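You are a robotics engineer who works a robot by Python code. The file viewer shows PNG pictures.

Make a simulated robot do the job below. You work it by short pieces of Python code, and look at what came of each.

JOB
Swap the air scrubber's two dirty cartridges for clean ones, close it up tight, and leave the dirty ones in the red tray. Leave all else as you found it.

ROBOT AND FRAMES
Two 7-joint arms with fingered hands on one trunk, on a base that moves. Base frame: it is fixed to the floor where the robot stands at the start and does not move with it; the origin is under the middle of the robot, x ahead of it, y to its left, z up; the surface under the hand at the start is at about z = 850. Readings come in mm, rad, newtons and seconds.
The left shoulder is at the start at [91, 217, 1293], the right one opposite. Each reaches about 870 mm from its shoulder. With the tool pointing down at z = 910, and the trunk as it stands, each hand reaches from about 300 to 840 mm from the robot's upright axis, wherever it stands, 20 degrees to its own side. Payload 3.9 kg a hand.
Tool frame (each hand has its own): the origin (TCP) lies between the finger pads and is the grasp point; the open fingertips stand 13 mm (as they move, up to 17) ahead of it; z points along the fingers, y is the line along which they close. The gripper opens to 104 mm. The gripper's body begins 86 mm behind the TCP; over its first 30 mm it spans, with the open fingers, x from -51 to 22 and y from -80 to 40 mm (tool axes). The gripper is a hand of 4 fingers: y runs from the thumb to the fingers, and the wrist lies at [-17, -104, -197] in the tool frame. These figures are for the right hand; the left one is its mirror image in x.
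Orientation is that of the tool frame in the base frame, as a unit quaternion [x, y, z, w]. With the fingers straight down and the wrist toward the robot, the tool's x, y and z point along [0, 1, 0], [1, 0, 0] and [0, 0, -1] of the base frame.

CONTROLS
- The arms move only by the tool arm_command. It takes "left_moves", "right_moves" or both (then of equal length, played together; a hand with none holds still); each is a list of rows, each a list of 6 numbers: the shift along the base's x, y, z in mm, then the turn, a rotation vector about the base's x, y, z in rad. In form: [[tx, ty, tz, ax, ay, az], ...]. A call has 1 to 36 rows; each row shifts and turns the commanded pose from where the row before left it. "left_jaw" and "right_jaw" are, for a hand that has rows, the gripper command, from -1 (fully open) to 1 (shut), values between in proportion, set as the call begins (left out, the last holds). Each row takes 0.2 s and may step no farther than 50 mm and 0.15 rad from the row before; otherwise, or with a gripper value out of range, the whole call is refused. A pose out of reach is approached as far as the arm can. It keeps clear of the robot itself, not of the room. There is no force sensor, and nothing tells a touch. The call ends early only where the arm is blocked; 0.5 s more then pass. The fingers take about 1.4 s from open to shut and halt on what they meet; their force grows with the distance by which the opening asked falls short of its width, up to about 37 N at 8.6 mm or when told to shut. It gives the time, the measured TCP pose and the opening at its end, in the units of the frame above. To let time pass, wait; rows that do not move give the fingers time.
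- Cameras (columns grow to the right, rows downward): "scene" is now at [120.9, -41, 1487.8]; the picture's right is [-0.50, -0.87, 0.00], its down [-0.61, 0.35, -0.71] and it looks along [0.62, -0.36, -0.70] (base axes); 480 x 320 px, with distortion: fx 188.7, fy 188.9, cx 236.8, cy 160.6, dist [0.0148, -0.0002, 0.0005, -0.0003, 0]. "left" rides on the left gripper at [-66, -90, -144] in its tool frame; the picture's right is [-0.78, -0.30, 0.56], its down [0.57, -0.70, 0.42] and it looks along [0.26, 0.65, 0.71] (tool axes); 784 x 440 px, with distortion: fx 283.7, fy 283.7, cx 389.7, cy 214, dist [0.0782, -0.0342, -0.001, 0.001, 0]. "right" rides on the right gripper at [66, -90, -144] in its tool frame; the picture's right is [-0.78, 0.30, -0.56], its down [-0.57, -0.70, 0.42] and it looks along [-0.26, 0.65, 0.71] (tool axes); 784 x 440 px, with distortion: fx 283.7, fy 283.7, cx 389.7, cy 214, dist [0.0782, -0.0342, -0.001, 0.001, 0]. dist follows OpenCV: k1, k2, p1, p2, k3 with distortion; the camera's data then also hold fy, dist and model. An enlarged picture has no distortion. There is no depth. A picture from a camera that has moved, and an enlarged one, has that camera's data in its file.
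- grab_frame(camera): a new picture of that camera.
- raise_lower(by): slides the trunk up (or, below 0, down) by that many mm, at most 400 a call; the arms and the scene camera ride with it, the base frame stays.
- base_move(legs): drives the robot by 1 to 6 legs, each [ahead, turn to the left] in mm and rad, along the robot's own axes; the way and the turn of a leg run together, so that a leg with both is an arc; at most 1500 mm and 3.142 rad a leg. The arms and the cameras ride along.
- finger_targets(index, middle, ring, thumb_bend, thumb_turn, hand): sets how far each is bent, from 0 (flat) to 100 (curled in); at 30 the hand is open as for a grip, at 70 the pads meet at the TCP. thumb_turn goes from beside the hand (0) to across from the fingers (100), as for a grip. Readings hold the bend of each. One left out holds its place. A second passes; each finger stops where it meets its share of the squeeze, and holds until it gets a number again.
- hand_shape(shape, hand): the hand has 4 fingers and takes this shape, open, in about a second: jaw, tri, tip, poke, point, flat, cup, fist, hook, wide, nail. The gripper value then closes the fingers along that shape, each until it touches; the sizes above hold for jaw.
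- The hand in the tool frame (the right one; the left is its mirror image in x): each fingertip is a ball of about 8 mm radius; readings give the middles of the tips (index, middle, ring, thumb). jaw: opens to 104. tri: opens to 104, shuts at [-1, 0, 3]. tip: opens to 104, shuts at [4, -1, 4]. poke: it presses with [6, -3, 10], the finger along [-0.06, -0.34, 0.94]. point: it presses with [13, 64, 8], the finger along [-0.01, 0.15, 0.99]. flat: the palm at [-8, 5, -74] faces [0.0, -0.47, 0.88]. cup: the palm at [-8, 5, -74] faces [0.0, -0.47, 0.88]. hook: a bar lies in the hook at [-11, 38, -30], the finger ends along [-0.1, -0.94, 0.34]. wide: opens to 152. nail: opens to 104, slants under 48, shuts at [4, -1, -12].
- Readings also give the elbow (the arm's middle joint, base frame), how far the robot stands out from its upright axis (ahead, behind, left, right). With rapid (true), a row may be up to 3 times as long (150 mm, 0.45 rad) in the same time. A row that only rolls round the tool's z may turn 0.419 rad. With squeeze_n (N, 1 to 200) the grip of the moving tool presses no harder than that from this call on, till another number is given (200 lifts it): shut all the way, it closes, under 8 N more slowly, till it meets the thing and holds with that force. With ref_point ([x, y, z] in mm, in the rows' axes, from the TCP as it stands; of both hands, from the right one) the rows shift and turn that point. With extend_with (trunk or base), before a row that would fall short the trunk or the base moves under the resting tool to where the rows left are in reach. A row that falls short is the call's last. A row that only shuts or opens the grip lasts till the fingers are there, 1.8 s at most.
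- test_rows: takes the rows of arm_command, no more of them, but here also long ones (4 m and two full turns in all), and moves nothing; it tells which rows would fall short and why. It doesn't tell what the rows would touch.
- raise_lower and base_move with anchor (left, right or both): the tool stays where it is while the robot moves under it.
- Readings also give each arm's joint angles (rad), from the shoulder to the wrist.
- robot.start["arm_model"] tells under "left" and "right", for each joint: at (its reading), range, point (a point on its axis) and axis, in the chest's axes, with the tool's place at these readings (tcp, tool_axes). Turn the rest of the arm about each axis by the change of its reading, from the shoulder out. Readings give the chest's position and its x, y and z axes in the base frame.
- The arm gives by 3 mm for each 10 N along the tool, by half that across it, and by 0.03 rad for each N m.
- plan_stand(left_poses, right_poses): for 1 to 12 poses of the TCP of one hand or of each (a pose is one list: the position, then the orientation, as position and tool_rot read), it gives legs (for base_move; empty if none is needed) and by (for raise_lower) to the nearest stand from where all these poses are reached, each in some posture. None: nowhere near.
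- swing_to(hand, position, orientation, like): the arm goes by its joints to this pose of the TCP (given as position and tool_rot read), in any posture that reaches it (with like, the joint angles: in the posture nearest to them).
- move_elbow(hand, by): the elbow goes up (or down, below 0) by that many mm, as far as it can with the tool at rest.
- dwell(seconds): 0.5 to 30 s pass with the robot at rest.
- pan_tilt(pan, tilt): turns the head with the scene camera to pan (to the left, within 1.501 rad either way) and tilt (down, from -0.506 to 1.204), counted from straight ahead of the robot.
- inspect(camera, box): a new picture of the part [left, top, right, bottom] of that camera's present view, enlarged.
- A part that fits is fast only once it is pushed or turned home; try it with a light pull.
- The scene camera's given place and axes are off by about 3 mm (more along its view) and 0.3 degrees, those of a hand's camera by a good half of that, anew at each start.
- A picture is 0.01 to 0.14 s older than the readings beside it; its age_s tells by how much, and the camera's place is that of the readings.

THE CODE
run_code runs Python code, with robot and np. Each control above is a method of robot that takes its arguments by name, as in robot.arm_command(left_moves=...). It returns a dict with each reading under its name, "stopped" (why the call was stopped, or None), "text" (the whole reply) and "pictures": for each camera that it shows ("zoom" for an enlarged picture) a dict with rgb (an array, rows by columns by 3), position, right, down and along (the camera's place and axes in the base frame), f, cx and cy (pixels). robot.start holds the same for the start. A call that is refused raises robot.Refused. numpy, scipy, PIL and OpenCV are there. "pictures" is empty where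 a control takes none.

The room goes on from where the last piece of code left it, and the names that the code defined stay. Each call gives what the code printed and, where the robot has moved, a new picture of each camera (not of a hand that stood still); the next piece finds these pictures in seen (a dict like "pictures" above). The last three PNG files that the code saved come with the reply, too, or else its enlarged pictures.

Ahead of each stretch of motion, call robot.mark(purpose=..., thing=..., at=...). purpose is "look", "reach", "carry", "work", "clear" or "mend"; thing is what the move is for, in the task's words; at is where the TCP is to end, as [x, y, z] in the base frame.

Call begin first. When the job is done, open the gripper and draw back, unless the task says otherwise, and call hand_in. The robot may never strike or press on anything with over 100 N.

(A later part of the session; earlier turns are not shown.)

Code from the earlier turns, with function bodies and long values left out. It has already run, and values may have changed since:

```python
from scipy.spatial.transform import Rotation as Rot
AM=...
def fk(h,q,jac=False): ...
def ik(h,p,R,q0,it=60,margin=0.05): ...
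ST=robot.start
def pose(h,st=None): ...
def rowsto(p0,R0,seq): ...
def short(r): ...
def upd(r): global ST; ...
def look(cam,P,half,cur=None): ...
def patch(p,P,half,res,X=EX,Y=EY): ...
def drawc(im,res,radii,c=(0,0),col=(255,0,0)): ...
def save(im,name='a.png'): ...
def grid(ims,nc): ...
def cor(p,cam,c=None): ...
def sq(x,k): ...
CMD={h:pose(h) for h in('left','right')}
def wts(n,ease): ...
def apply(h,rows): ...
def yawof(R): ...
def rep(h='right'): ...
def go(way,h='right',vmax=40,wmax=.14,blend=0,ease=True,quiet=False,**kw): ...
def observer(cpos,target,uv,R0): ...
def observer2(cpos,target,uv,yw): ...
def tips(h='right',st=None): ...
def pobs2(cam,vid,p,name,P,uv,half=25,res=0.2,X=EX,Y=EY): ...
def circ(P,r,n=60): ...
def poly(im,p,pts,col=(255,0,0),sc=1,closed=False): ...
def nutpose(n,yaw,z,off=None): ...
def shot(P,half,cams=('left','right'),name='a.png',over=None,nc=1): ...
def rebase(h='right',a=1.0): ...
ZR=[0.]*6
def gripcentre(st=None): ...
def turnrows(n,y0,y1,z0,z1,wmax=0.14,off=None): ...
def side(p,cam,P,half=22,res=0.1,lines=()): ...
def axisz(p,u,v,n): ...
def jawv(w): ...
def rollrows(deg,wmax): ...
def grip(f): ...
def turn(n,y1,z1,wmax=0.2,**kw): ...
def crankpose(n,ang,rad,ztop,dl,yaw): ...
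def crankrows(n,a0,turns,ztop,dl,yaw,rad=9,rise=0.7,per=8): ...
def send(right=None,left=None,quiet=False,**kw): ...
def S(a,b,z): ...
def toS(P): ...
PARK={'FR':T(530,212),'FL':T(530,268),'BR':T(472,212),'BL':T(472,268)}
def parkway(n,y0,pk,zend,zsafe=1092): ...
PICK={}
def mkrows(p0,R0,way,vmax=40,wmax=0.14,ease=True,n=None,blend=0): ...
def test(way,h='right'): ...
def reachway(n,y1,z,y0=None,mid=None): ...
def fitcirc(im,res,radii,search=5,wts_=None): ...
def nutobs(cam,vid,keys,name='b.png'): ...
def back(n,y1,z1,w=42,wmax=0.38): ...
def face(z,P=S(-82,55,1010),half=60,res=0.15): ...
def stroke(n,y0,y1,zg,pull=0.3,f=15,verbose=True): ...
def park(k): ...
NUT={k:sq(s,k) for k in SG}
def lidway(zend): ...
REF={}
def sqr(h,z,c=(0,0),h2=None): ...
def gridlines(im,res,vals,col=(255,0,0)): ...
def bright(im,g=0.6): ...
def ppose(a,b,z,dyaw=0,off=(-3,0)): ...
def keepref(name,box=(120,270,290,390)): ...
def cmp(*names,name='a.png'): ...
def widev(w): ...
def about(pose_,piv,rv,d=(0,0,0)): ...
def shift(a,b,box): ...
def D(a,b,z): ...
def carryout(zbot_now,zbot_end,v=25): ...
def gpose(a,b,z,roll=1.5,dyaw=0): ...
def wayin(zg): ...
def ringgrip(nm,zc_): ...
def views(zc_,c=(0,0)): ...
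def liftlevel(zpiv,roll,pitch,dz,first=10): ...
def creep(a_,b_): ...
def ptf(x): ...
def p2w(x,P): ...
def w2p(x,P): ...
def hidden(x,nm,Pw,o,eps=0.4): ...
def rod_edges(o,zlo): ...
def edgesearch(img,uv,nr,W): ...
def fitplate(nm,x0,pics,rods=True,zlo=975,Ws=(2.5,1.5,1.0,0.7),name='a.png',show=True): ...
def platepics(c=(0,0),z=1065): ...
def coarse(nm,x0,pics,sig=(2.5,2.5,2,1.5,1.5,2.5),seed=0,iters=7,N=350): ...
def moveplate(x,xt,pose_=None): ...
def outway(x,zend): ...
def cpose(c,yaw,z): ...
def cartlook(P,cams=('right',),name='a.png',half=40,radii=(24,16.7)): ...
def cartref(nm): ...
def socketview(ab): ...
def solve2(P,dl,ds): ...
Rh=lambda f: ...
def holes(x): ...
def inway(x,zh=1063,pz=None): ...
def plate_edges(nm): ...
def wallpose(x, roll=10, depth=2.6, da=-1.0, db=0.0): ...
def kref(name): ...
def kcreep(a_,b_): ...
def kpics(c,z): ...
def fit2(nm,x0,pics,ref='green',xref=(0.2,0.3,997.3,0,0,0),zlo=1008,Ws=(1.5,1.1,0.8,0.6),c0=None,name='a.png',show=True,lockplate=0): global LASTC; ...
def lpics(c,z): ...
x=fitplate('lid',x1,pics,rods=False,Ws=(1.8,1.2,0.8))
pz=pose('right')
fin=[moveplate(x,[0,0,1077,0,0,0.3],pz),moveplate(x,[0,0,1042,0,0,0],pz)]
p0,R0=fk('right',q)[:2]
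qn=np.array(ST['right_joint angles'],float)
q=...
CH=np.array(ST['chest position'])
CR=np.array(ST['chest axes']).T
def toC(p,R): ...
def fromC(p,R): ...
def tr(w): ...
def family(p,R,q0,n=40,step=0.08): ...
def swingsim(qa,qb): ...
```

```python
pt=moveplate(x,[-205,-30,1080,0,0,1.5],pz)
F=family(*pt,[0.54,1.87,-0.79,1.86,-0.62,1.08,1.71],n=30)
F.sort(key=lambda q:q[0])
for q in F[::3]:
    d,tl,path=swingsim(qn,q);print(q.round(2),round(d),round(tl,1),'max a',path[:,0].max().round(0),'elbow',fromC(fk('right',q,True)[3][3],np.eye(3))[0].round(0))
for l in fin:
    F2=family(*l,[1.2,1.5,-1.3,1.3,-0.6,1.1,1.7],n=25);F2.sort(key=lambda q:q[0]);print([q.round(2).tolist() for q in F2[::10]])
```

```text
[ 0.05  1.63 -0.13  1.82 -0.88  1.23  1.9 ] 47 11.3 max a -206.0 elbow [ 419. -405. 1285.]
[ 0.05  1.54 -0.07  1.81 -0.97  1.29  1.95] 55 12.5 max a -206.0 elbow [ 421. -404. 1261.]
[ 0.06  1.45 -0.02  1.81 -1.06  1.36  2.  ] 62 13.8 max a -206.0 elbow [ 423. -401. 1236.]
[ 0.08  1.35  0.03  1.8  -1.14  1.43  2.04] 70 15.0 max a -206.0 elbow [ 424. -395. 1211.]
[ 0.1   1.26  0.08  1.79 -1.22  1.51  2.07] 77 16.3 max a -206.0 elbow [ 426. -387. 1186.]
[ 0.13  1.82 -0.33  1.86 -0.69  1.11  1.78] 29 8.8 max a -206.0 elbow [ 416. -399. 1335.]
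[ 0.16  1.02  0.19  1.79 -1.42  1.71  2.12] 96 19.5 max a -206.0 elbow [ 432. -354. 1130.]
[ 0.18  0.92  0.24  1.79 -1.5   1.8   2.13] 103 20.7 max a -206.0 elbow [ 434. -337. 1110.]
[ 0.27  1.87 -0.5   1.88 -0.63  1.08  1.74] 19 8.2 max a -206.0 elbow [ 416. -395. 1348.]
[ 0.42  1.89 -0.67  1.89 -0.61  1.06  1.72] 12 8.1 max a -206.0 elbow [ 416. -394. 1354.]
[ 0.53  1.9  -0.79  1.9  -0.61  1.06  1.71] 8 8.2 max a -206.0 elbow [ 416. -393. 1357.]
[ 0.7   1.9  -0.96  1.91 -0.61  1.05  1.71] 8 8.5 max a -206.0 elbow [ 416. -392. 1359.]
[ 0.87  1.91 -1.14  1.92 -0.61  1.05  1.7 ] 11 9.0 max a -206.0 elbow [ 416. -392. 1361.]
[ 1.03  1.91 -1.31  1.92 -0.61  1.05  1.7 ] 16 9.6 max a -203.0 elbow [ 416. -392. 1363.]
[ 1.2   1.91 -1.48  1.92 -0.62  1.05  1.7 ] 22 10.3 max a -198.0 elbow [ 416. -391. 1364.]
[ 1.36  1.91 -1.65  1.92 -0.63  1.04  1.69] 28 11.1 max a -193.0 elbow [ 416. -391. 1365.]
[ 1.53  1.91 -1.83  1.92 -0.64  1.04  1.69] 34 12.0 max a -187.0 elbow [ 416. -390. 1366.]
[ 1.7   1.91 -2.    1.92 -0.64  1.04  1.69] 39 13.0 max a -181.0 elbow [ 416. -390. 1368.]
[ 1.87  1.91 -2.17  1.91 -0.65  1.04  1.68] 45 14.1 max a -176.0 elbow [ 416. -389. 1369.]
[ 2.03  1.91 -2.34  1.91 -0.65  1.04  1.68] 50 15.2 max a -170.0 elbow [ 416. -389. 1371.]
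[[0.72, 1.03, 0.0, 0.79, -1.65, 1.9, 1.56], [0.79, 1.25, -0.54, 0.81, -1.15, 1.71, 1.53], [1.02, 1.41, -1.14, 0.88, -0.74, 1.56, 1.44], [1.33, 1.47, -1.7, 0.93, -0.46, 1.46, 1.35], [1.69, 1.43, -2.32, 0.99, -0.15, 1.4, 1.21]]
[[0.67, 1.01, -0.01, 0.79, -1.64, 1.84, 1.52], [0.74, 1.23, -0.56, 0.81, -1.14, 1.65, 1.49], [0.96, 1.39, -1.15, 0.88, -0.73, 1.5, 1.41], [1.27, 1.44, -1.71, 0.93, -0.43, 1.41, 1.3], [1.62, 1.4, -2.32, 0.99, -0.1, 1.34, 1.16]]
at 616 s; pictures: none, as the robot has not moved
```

```python
like=[0.72,1.89,-0.98,1.9,-0.61,1.05,1.71]
r=upd(robot.swing_to(hand='right',position=[float(v) for v in pt[0]],orientation=[float(v) for v in Rot.from_matrix(pt[1]).as_quat()],like=like))
CMD['right']=(pt[0].copy(),pt[1].copy());rep();print(r['right_joint angles'],r['right_fingertips']);print(r['text'][:300])
print(tr(fin))
c=toS(pose('right')[0]);pics=lpics(c,c[2]-18)
x1=coarse('lid',[-205,-30,1080,0,0,1],pics[1:],sig=(2,2,2,1.5,1.5,2),N=600);print(x1)
xs_=fitplate('lid',x1,pics,rods=False,Ws=(1.8,1.2,0.8))
print([w2p(xs_,t)[0] for t in tips()])
```

```text
t=619.1 right p=[ 633.1  -72.2 1098.4] yaw=101.3 err=[ 0.24  0.49 -0.55] rot=[-0.08 -0.04  0.05] w=13.6 elbow=[412.6, -390.7, 1358.6]
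[0.574, 1.908, -0.841, 1.904, -0.597, 1.052, 1.7] [[8.1, 14.5, 3.8], [-10.8, 13.2, 3.1], [-30.3, -5.6, -63.8], [-0.1, -17.3, 2.5]]
time_s: 619.1
left_position: [719.5, 197.3, 1055.0]
left_tool_rot: [0.691, 0.623, -0.29, 0.223]
left_gripper_width: 103.8
left_shape: jaw
left_bend: [30.0, 30.0, 30.0, 30.0, 98.0]
left_fingertips: [[-12.3, 58.8, 3.1], [11.6, 59.3, 4.0], [35.7, 60.0, 0.2], [0.1, -60.0, 0.9]]
left_joint angles: [0.932
OK
[-205.75  -32.79 1079.78    0.36   -0.32   -0.49]
lid a,b,z,roll,pitch,yaw [-206.33  -33.12 1080.43    0.13   -0.31   -0.26] | cams [[-0.4, -0.1, 0.2, -0.2, 0.0, 0.0], [0.5, -0.3, 0.6, 0.0, -0.2, -0.0], [-0.0, -0.4, 0.0, -0.1, 0.0, -0.0], [-0.2, -0.6, -0.0, -0.1, -0.0, 0.0]]
[array([-15.86,   5.49,  14.94]), array([-2.3 , 18.74, 14.99]), array([27.87, 20.84, 80.52]), array([13.37, -9.54, 14.86])]
at 619 s; pictures: scene, right, a.png
```

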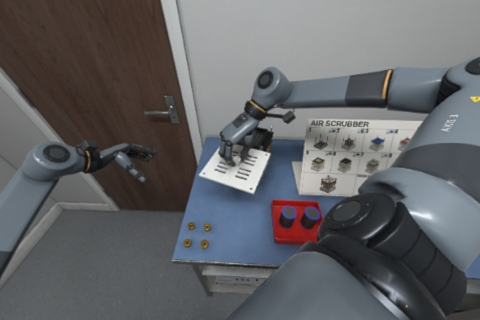

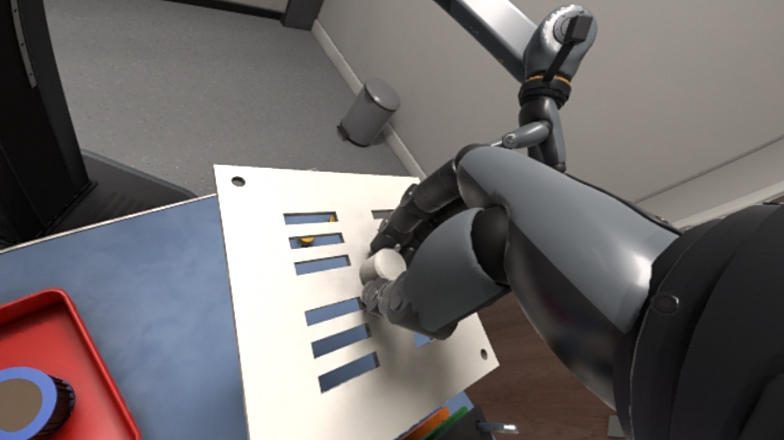

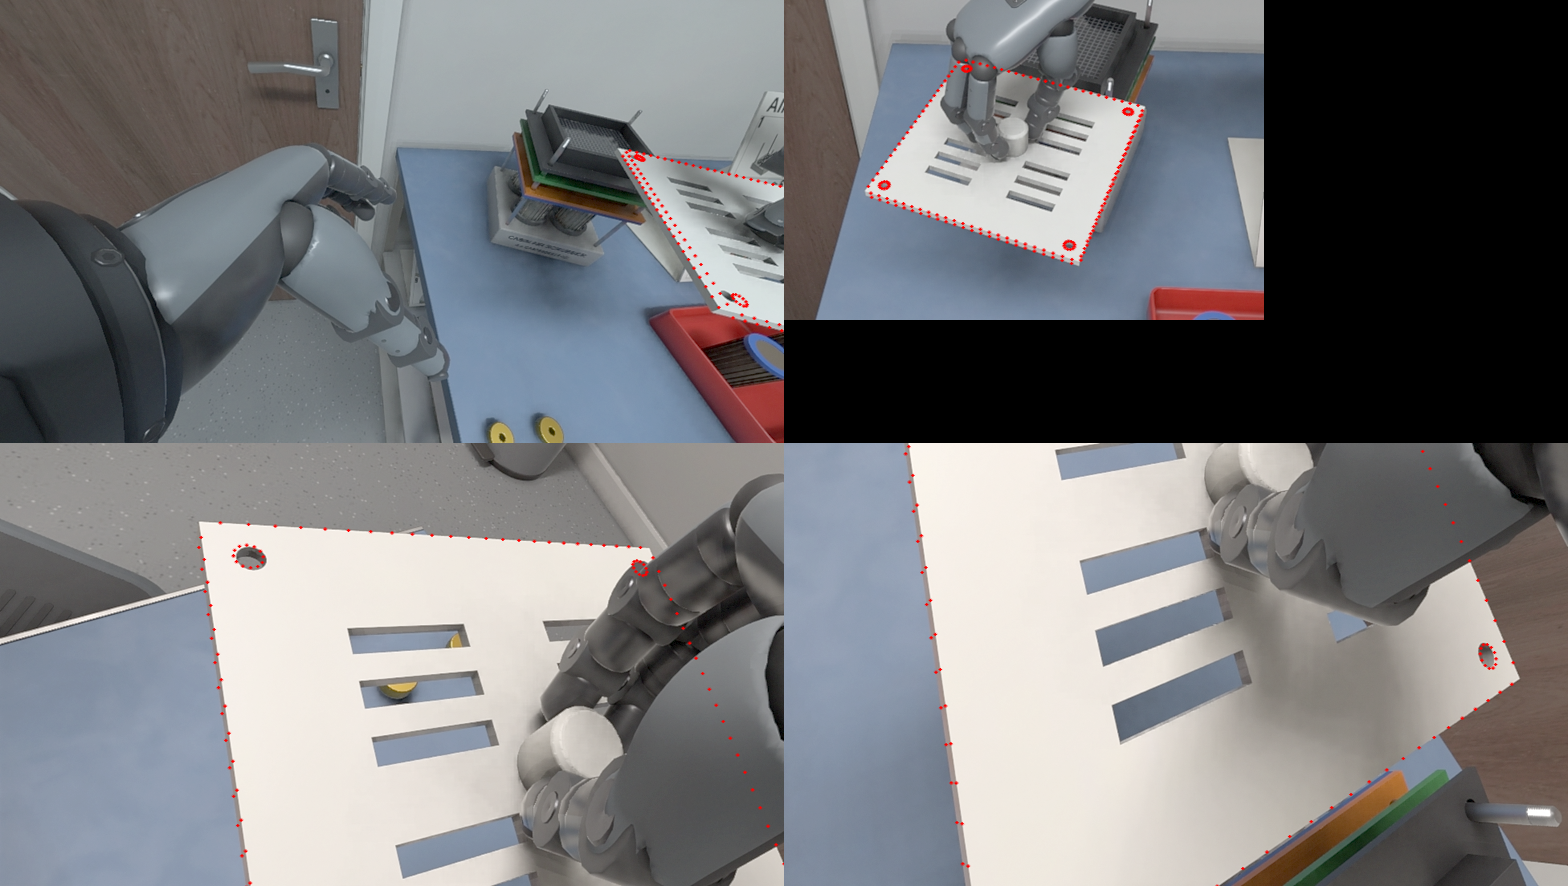

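```python
way=[moveplate(x,[0,0,1078,-0.1,0.2,2.0],pz)+(26,),moveplate(x,[0,0,1064.5,-0.1,0.2,2.0],pz)+(7,)]
print(tr(way))
r=send(right=mkrows(*CMD['right'],way,26,0.05,True,blend=0.5)+[ZR]);print(r['right_fingertips'],r['right_joint angles'])
pics=lpics((0,0),1052)
x1=coarse('lid',[0,0,1064,0,0,0],pics[:2],sig=(2,2,2,1.2,1.2,1.5),N=600);print(x1)
x=fit2('lid',x1,pics,ref='black',xref=(0,0,1015,0,0,0),zlo=1022,Ws=(2,1.5,1.2,0.9,0.7,0.6));print(holes(x))
```

```text
OK
t=622.5 right p=[ 815.8 -170.1 1083.6] yaw=101.8 err=[0.56 1.05 0.14] rot=[ 0.21 -0.    0.01] w=13.9 elbow=[521.3, -322.7, 1273.8]
[[8.1, 14.5, 3.8], [-10.8, 13.2, 3.1], [-30.3, -5.6, -63.8], [-0.1, -17.3, 2.5]] [0.97, 1.368, -1.051, 0.833, -0.799, 1.593, 1.419]
[  -1.25   -0.07 1064.5    -0.22    0.14    0.21]
lid [  -1.47   -0.4  1066.09   -0.14   -0.06    0.31] ref [  -0.24   -0.06 1014.82   -0.07   -0.16   -0.05] | cams [[0.5, -0.0, -0.8, -0.1, -0.0, -0.1], [0.0, -0.7, 0.9, -0.1, -0.0, 0.0], [-0.2, -2.1, 0.4, 0.3, -0.1, 0.2]]
{'FL': [-1.85, -0.78, 1065.83], 'FR': [-1.08, -0.78, 1066.2], 'BL': [-1.85, -0.01, 1065.98], 'BR': [-1.08, -0.01, 1066.34]}
at 623 s; pictures: scene, right, a.png
```

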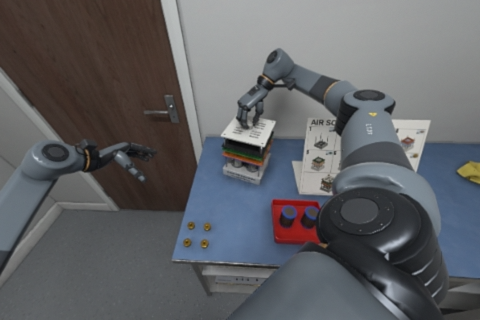

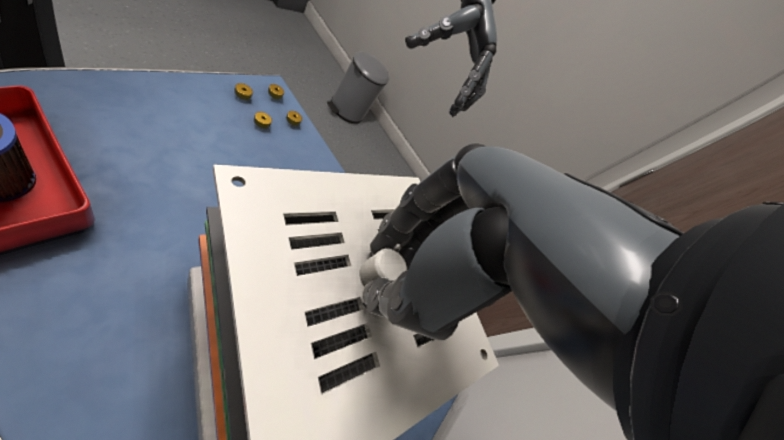

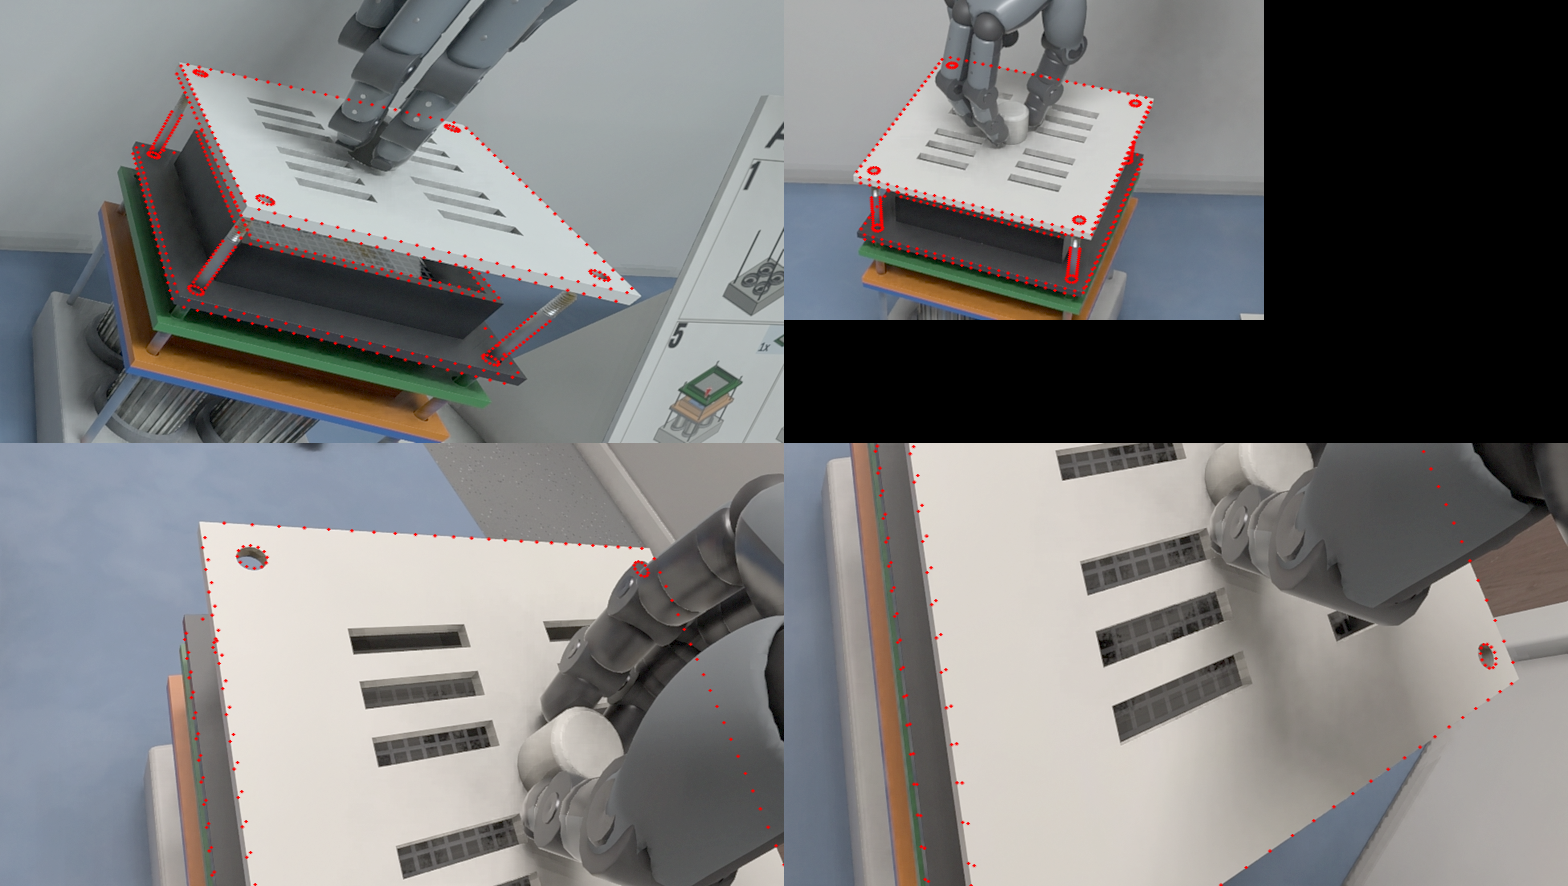

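```python
xa=np.array([-1.35,-0.25,1065.5,-0.17,0.0,0.27]);xt=[0,0,1061.3,0,0,0]
w=moveplate(xa,xt)
r=send(right=mkrows(*CMD['right'],[w],3,0.012,False)+[ZR])
pics=lpics((0,0),1050)
x1=coarse('lid',xt,pics[:2],sig=(1.2,1.2,1.2,0.8,0.8,0.8),N=500);print(x1)
x=fit2('lid',x1,pics[:2],ref='black',xref=(-0.2,-0.1,1014.9,0,0,0),zlo=1022,Ws=(1.5,1.2,0.9,0.7,0.6));print(holes(x))
```

```text
t=623.2 right p=[ 818.  -171.3 1079.7] yaw=101.8 err=[1.57 0.5  0.45] rot=[0.08 0.1  0.28] w=13.9 elbow=[520.7, -318.2, 1270.2]
[   0.57    0.08 1059.71   -0.2     0.15    0.21]
lid [   0.3    -0.32 1061.31   -0.23   -0.04    0.23] ref [  -0.27   -0.16 1014.82    0.06   -0.14    0.07] | cams [[0.3, 0.1, -0.6, -0.1, -0.1, -0.0], [-0.0, -0.6, 0.9, -0.1, -0.1, 0.0], [0.0, 0.0, 0.0, 0.0, 0.0, 0.0]]
{'FL': [0.01, -0.62, 1060.97], 'FR': [0.6, -0.62, 1061.54], 'BL': [0.01, -0.03, 1061.07], 'BR': [0.59, -0.03, 1061.64]}
at 623 s; pictures: scene, right, a.png
```

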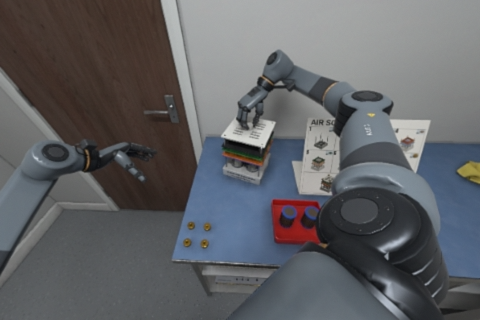

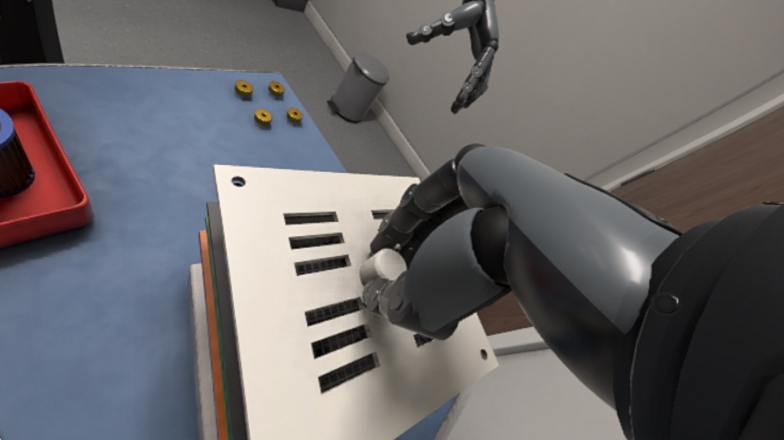

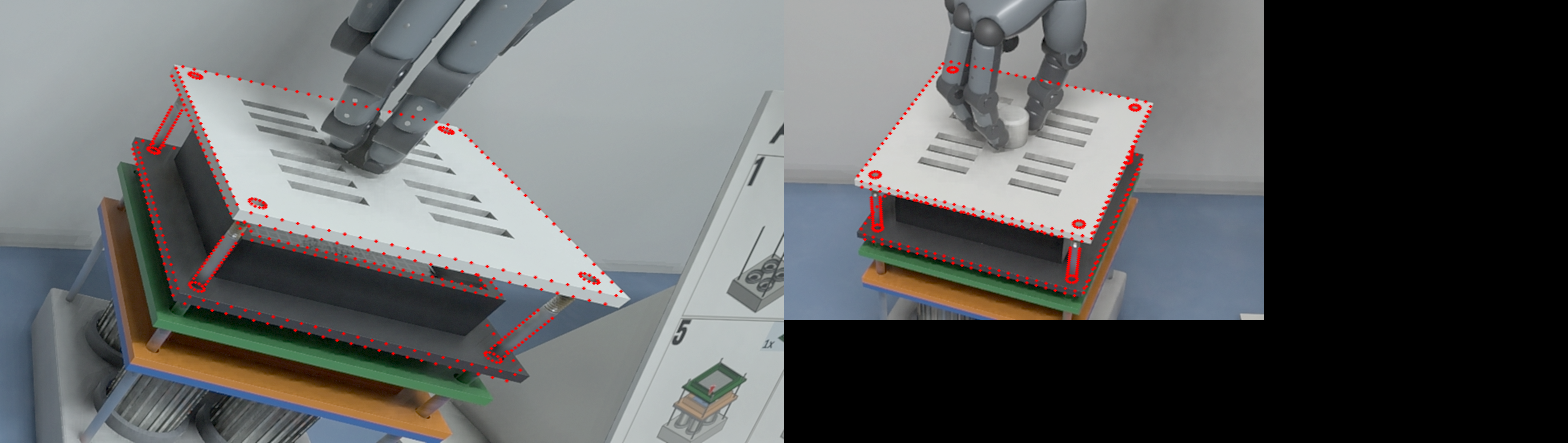

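```python
xa=np.array([0.4,-0.15,1060.8,-0.2,0.0,0.22])
w1=moveplate(xa,[0,0,1059.8,0,0,0]);w2=(w1[0]+[0,0,-8.5],w1[1],2.2)
r=send(right=mkrows(*CMD['right'],[w1+(1.0,),w2],2.2,0.01,False)+[ZR])
pics=lpics((0,0),1042)
x1=coarse('lid',[0,0,1051.5,0,0,0],pics[:2],sig=(1,1,2,1.5,1.5,0.8),N=500);print(x1)
x=fit2('lid',x1,pics[:3],ref='black',xref=(-0.2,-0.1,1014.9,0,0,0),zlo=1022,Ws=(1.5,1.2,0.9,0.7,0.6),c0=np.r_[LASTC[:12],-0.2,-2.1,0.4,np.radians([0.3,-0.1,0.2])]);print(holes(x))
```

```text
t=624.5 right p=[ 816.5 -170.6 1070.3] yaw=101.3 err=[0.34 0.89 0.55] rot=[-0.08  0.11  0.04] w=13.9 elbow=[517.9, -317.5, 1267.0]
[  -0.42    0.11 1050.83   -0.24    0.14   -0.22]
lid [  -0.56   -0.17 1052.     -0.15   -0.11   -0.05] ref [  -0.73   -0.13 1014.99   -0.01   -0.05    0.05] | cams [[0.5, 0.0, -0.1, -0.1, -0.1, -0.1], [0.1, -0.5, 1.1, -0.1, -0.0, 0.1], [0.5, -0.9, 1.4, 0.1, 0.0, 0.0]]
{'FL': [-0.5, -0.11, 1051.68], 'FR': [-0.62, -0.11, 1052.06], 'BL': [-0.5, -0.24, 1051.95], 'BR': [-0.63, -0.24, 1052.33]}
at 625 s; pictures: scene, right, a.png
```

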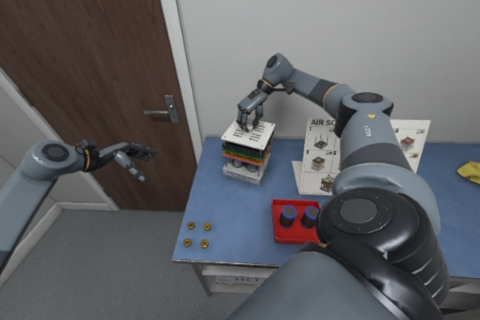

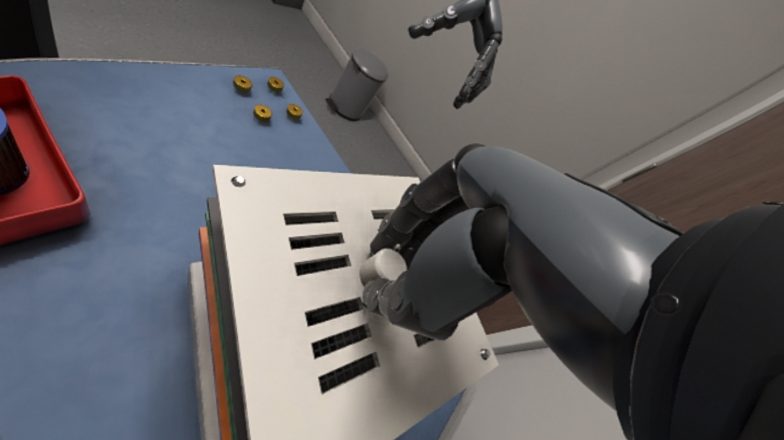

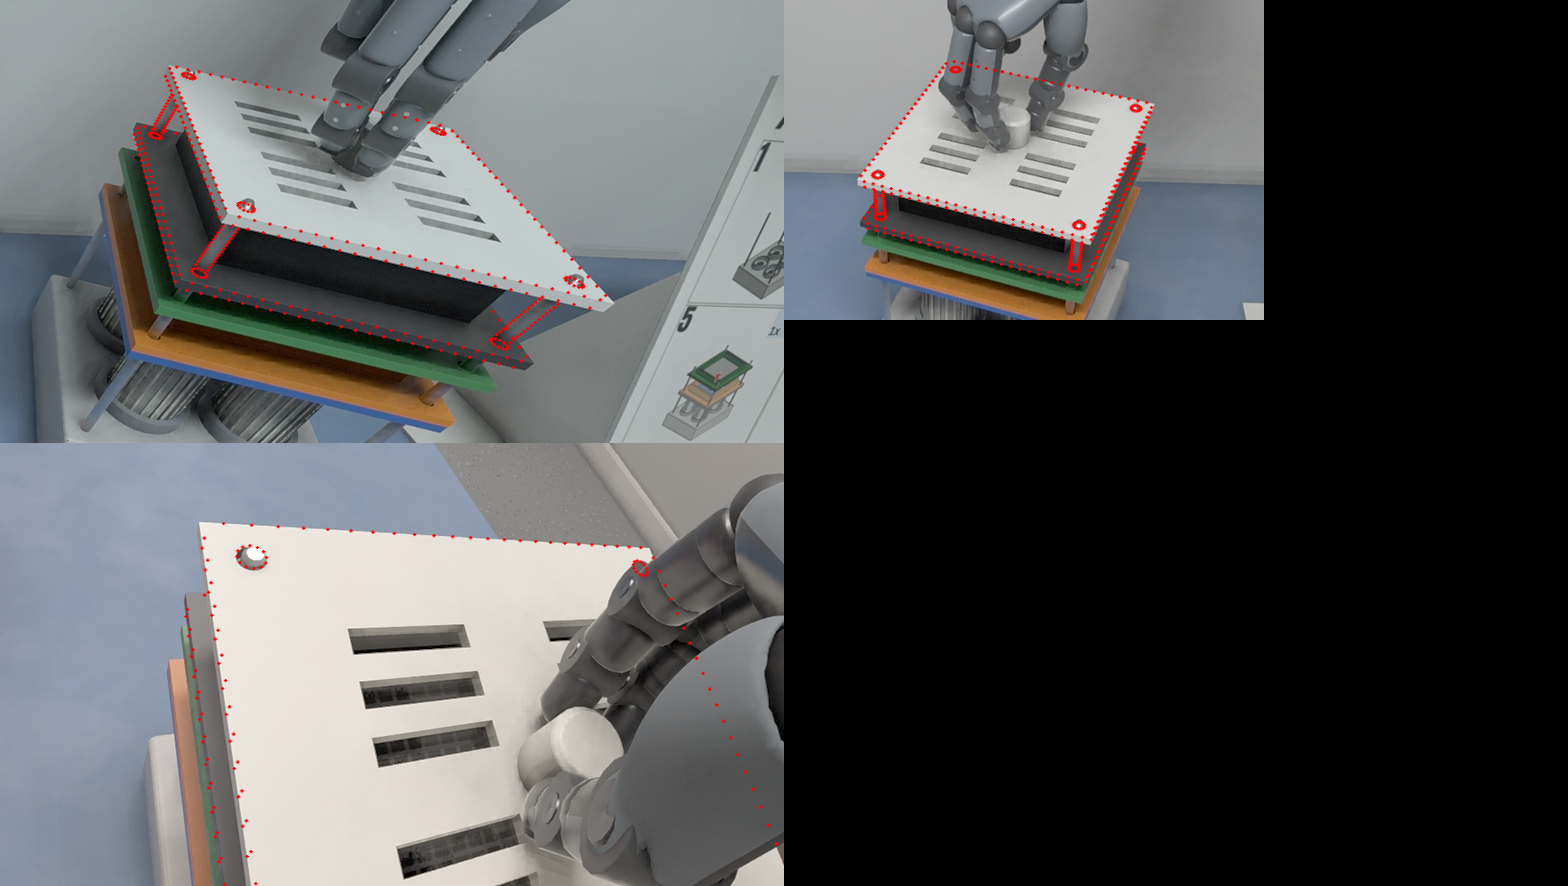

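```python
p,R=CMD['right']
r=send(right=mkrows(p,R,[(p+D(0.4,0.1,-10.5),R)],3,0.01,True)+[ZR])
pics=lpics((0,0),1036)
x1=coarse('lid',[0,0,1043.5,0,0,0],pics[:2],sig=(1,1,1.5,1,1,0.8),N=500);print(x1)
x=fit2('lid',x1,pics[:2],ref='black',xref=(-0.4,-0.1,1014.9,0,0,0),zlo=1022,Ws=(1.5,1.2,0.9,0.7,0.6));print(holes(x))
NP={}
ims=[]
for k in PARK:
    P=PARK[k]+[0,0,865.5];res={}
    for cm in('scene','left','right'):
        z=look(cm,P,24)
        if z is None: continue
        im=patch(cor(z,cm),P,25,0.2);uv=fitcirc(im,0.2,[3.4,12.1],search=7);d=-(np.array(uv)[::-1]-124.5)*0.2;res[cm]=d
        ims.append(drawc(bright(im),0.2,[3.4,12.1],c=d))
    print(k,PARK[k],PICK[k][1],res)
save(grid(ims,6),'b.png')
```

```text
t=625.8 right p=[ 815.3 -171.5 1066.7] yaw=101.2 err=[-1.24  0.15  7.45] rot=[ 0.04  0.01 -0.08] w=14.0 elbow=[518.7, -319.9, 1261.8]
[  -1.57   -0.54 1048.33   -0.13   -0.12    0.14]
lid [  -0.76   -0.47 1049.     -0.04   -0.41    0.17] ref [  -0.93   -0.12 1014.98   -0.02   -0.04    0.  ] | cams [[-0.2, -0.3, -0.1, -0.2, 0.0, -0.1], [0.1, -0.5, 1.1, -0.0, -0.0, 0.1], [0.0, 0.0, 0.0, 0.0, 0.0, 0.0]]
{'FL': [-0.96, -0.68, 1048.43], 'FR': [-0.54, -0.68, 1048.54], 'BL': [-0.97, -0.26, 1049.46], 'BR': [-0.55, -0.26, 1049.56]}
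FR [568.57  50.76   0.  ] [568.2  50.7 864.8] {'scene': array([1.4, 0.6]), 'left': array([ 2.15, -1.25]), 'right': array([2.8, 0.9])}
FL [584.66 104.4    0.  ] [586.4 104.3 864.7] {'scene': array([3.95, 0.9 ]), 'left': array([7.1, 0.2]), 'right': array([5.45, 1.4 ])}
BR [513.01  67.42   0.  ] [512.8  69.8 865. ] {'scene': array([1.6, 0.7]), 'right': array([2.9 , 1.15])}
BL [529.1  121.06   0.  ] [529.2 121.  863.9] {'scene': array([3.25, 1.4 ]), 'right': array([4.6 , 1.75])}
at 626 s; pictures: scene, right, a.png, b.png
```

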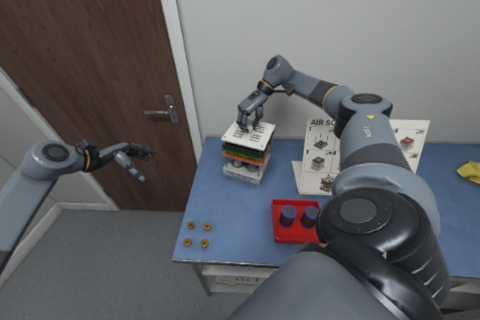

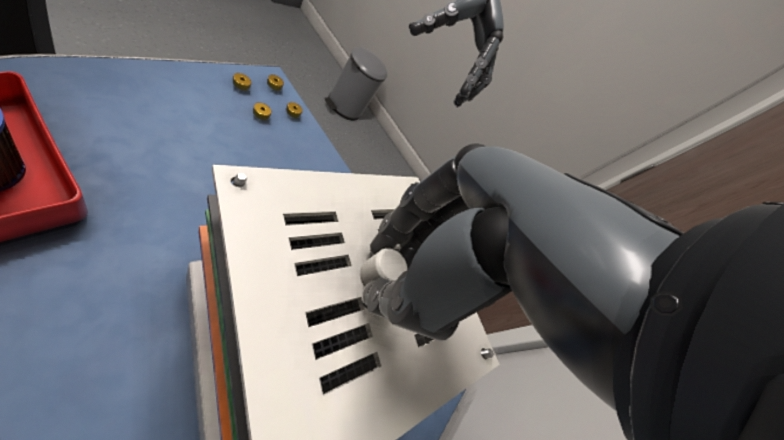

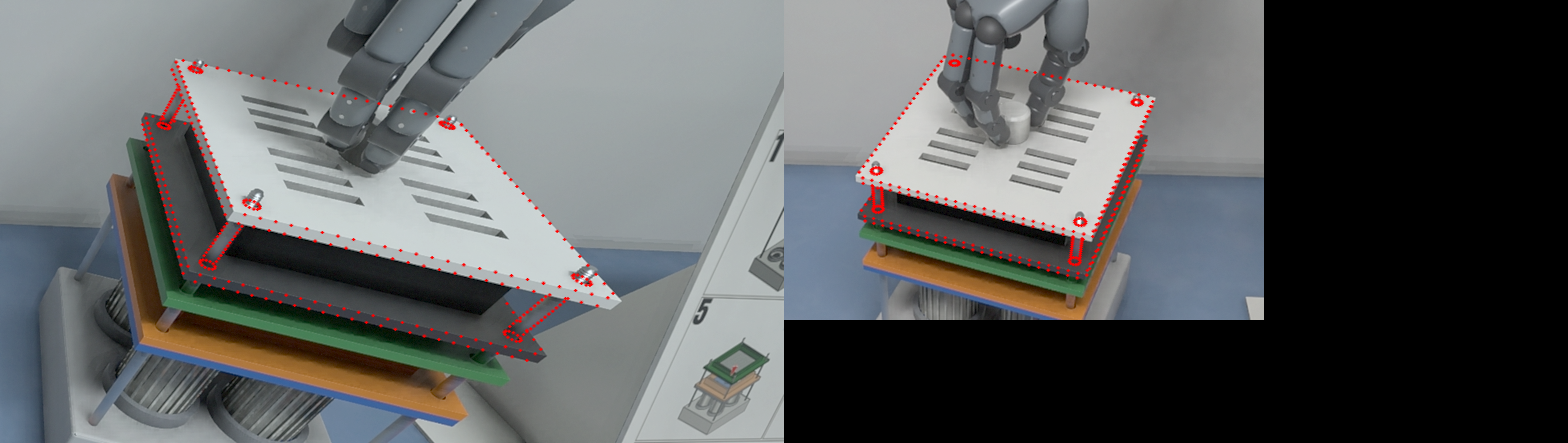

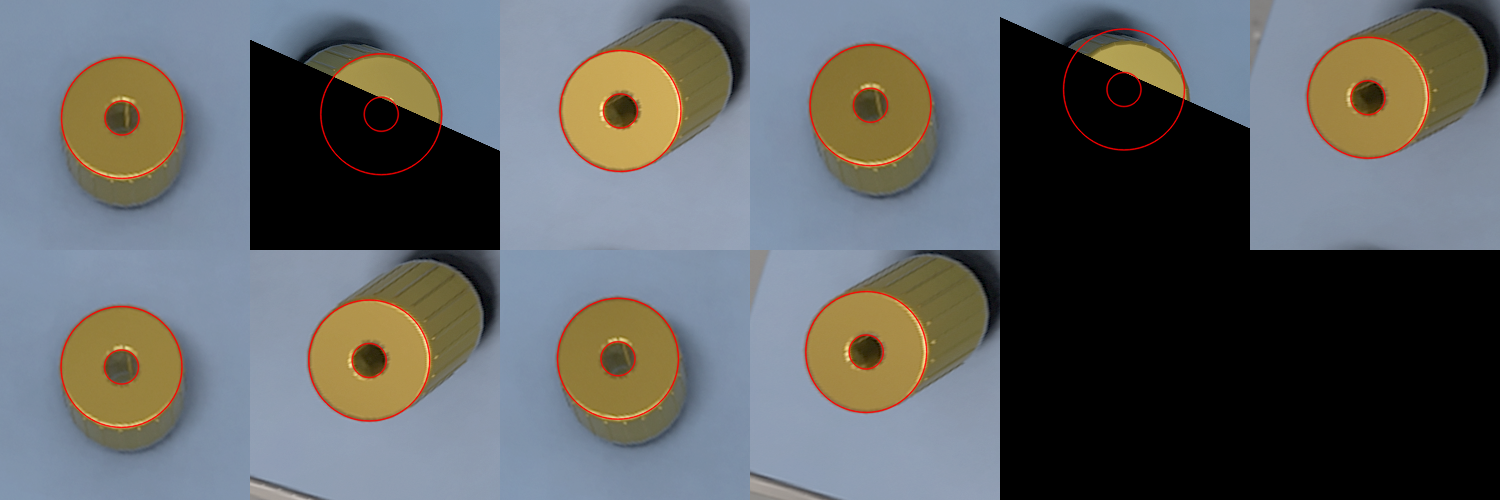

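```python
ims=[]
for cm,ks in(('right',('FR','BL')),('left',('FL','FR')),('scene',('FL','FR','BR'))):
    for k in ks:
        P=np.r_[NUT[k][:2],1051]
        z=look(cm,P,13);ims.append(bright(side(z,cm,P,half=18,res=0.08)))
save(grid(ims,4))
print(REF['lid0']['pose'][0])
save(grid([REF['lid0']['full']['rgb'],robot.grab_frame(camera='right')['pictures']['right']['rgb']],2),'b.png')
```

```text
Traceback (most recent call last):
  File "code163", line 6, in <module>
    z=look(cm,P,13);ims.append(bright(side(z,cm,P,half=18,res=0.08)))
                                      ~~~~^^^^^^^^^^^^^^^^^^^^^^^^^
  File "code22", line 4, in side
    q=cor(p,cam);d=np.array(P)-q['position'];d[2]=0;d/=np.linalg.norm(d)
  File "code12", line 13, in cor
    R=Rm(p);q=dict(p);q['position']=np.array(p['position'])+R.T@c[:3]
  File "code4", line 7, in Rm
    M=np.array([p['right'],p['down'],p['along']],float)
                ~^^^^^^^^^
TypeError: 'NoneType' object is not subscriptable
at 626 s; pictures: 1317_zoom.png, 1319_zoom.png, 1321_zoom.png
```

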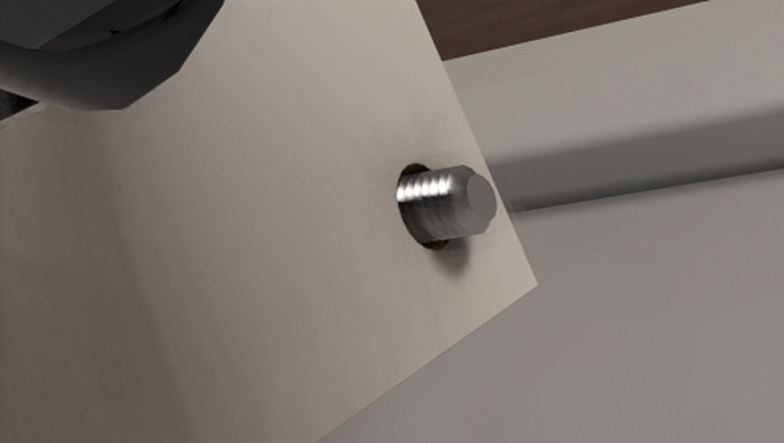

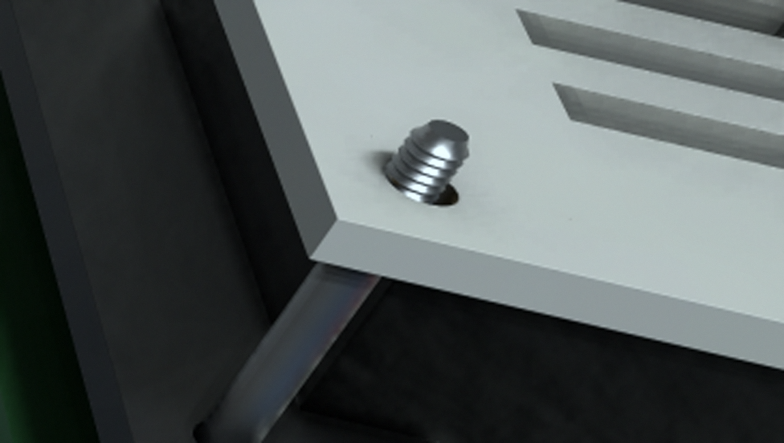

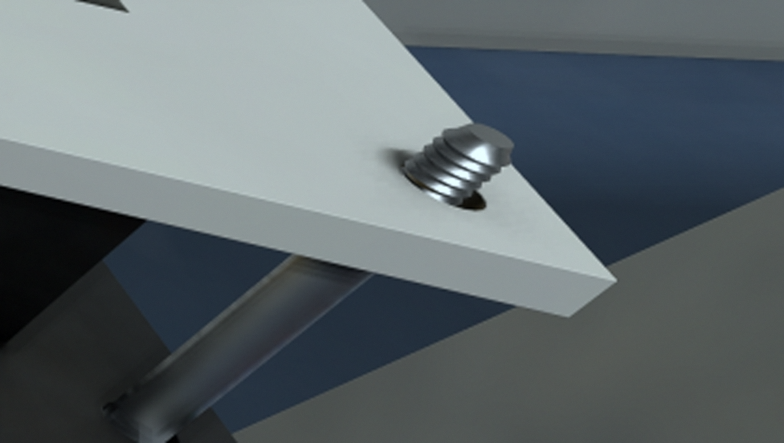

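```python
r=send(right=[[0,0,3.5,0,0,0],[0,0,3.0,0,0,0],list(D(0.2,0.3,1.3))+[0,0,0],ZR,ZR])
def holeviews(name='b.png',z=1054):
    ims=[]
    for cm,ks in(('right',('FR','BL')),('left',('FL','FR','BL','BR')),('scene',('FL','FR'))):
        cur=robot.grab_frame(camera=cm)['pictures'][cm]
        for k in ks:
            P=np.r_[NUT[k][:2],z];zz=look(cm,P,14,cur)
            if zz is not None: ims.append(bright(side(zz,cm,P,half=14,res=0.07)))
    save(grid(ims,4),name)
holeviews()
pics=lpics((0,0),1040)
x1=coarse('lid',[0,0,1049.5,0,0,0],pics[:2],sig=(1,1,1.5,1,1,0.8),N=500);print(x1)
x=fit2('lid',x1,pics[:2],ref='black',xref=(-0.4,-0.1,1014.9,0,0,0),zlo=1022,Ws=(1.5,1.2,0.9,0.7,0.6));print(holes(x))
```

```text
t=626.9 right p=[ 817.9 -171.8 1067.9] yaw=101.2 err=[ 1.02 -0.27  0.85] rot=[-0.1   0.22 -0.08] w=14.3 elbow=[521.3, -321.0, 1263.3]
[   0.02   -0.3  1048.     -0.28   -0.25    0.1 ]
lid [   0.2    -0.32 1049.4    -0.15   -0.41    0.1 ] ref [  -0.82   -0.1  1014.98   -0.02   -0.06    0.03] | cams [[0.3, -0.5, 0.3, -0.2, -0.0, -0.1], [0.1, -0.4, 1.1, -0.1, -0.1, 0.1], [0.0, 0.0, 0.0, 0.0, 0.0, 0.0]]
{'FL': [0.08, -0.45, 1048.69], 'FR': [0.33, -0.45, 1049.08], 'BL': [0.08, -0.2, 1049.72], 'BR': [0.33, -0.19, 1050.11]}
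at 627 s; pictures: scene, b.png, a.png
```

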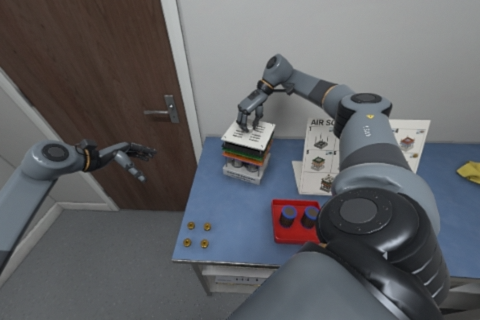

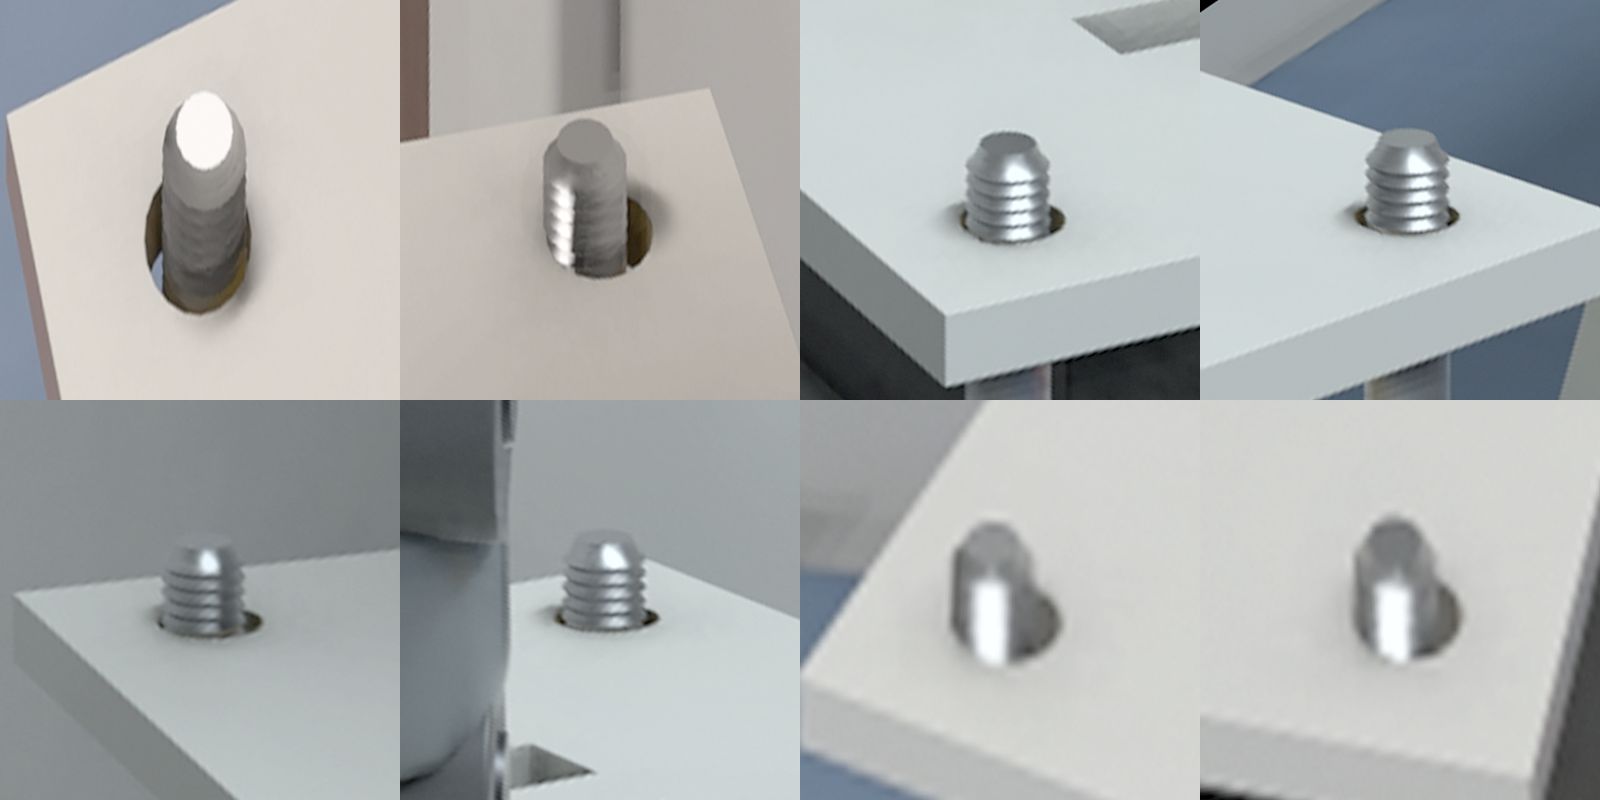

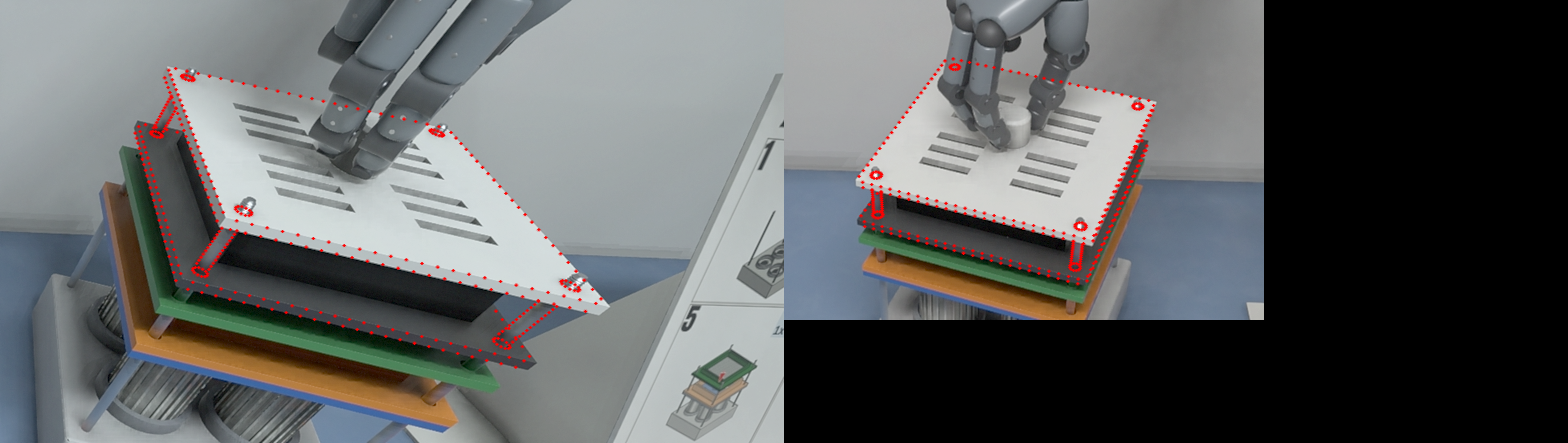

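```python
r=send(right=[list(D(-1.3,1.1,0.5))+[0,0,0],ZR,ZR])
holeviews()
```

```text
t=627.6 right p=[ 816.9 -169.9 1066.9] yaw=101.2 err=[ 0.4  -0.03 -0.65] rot=[ 0.02  0.24 -0.08] w=14.2 elbow=[518.6, -319.6, 1266.1]
at 628 s; pictures: scene, b.png
```

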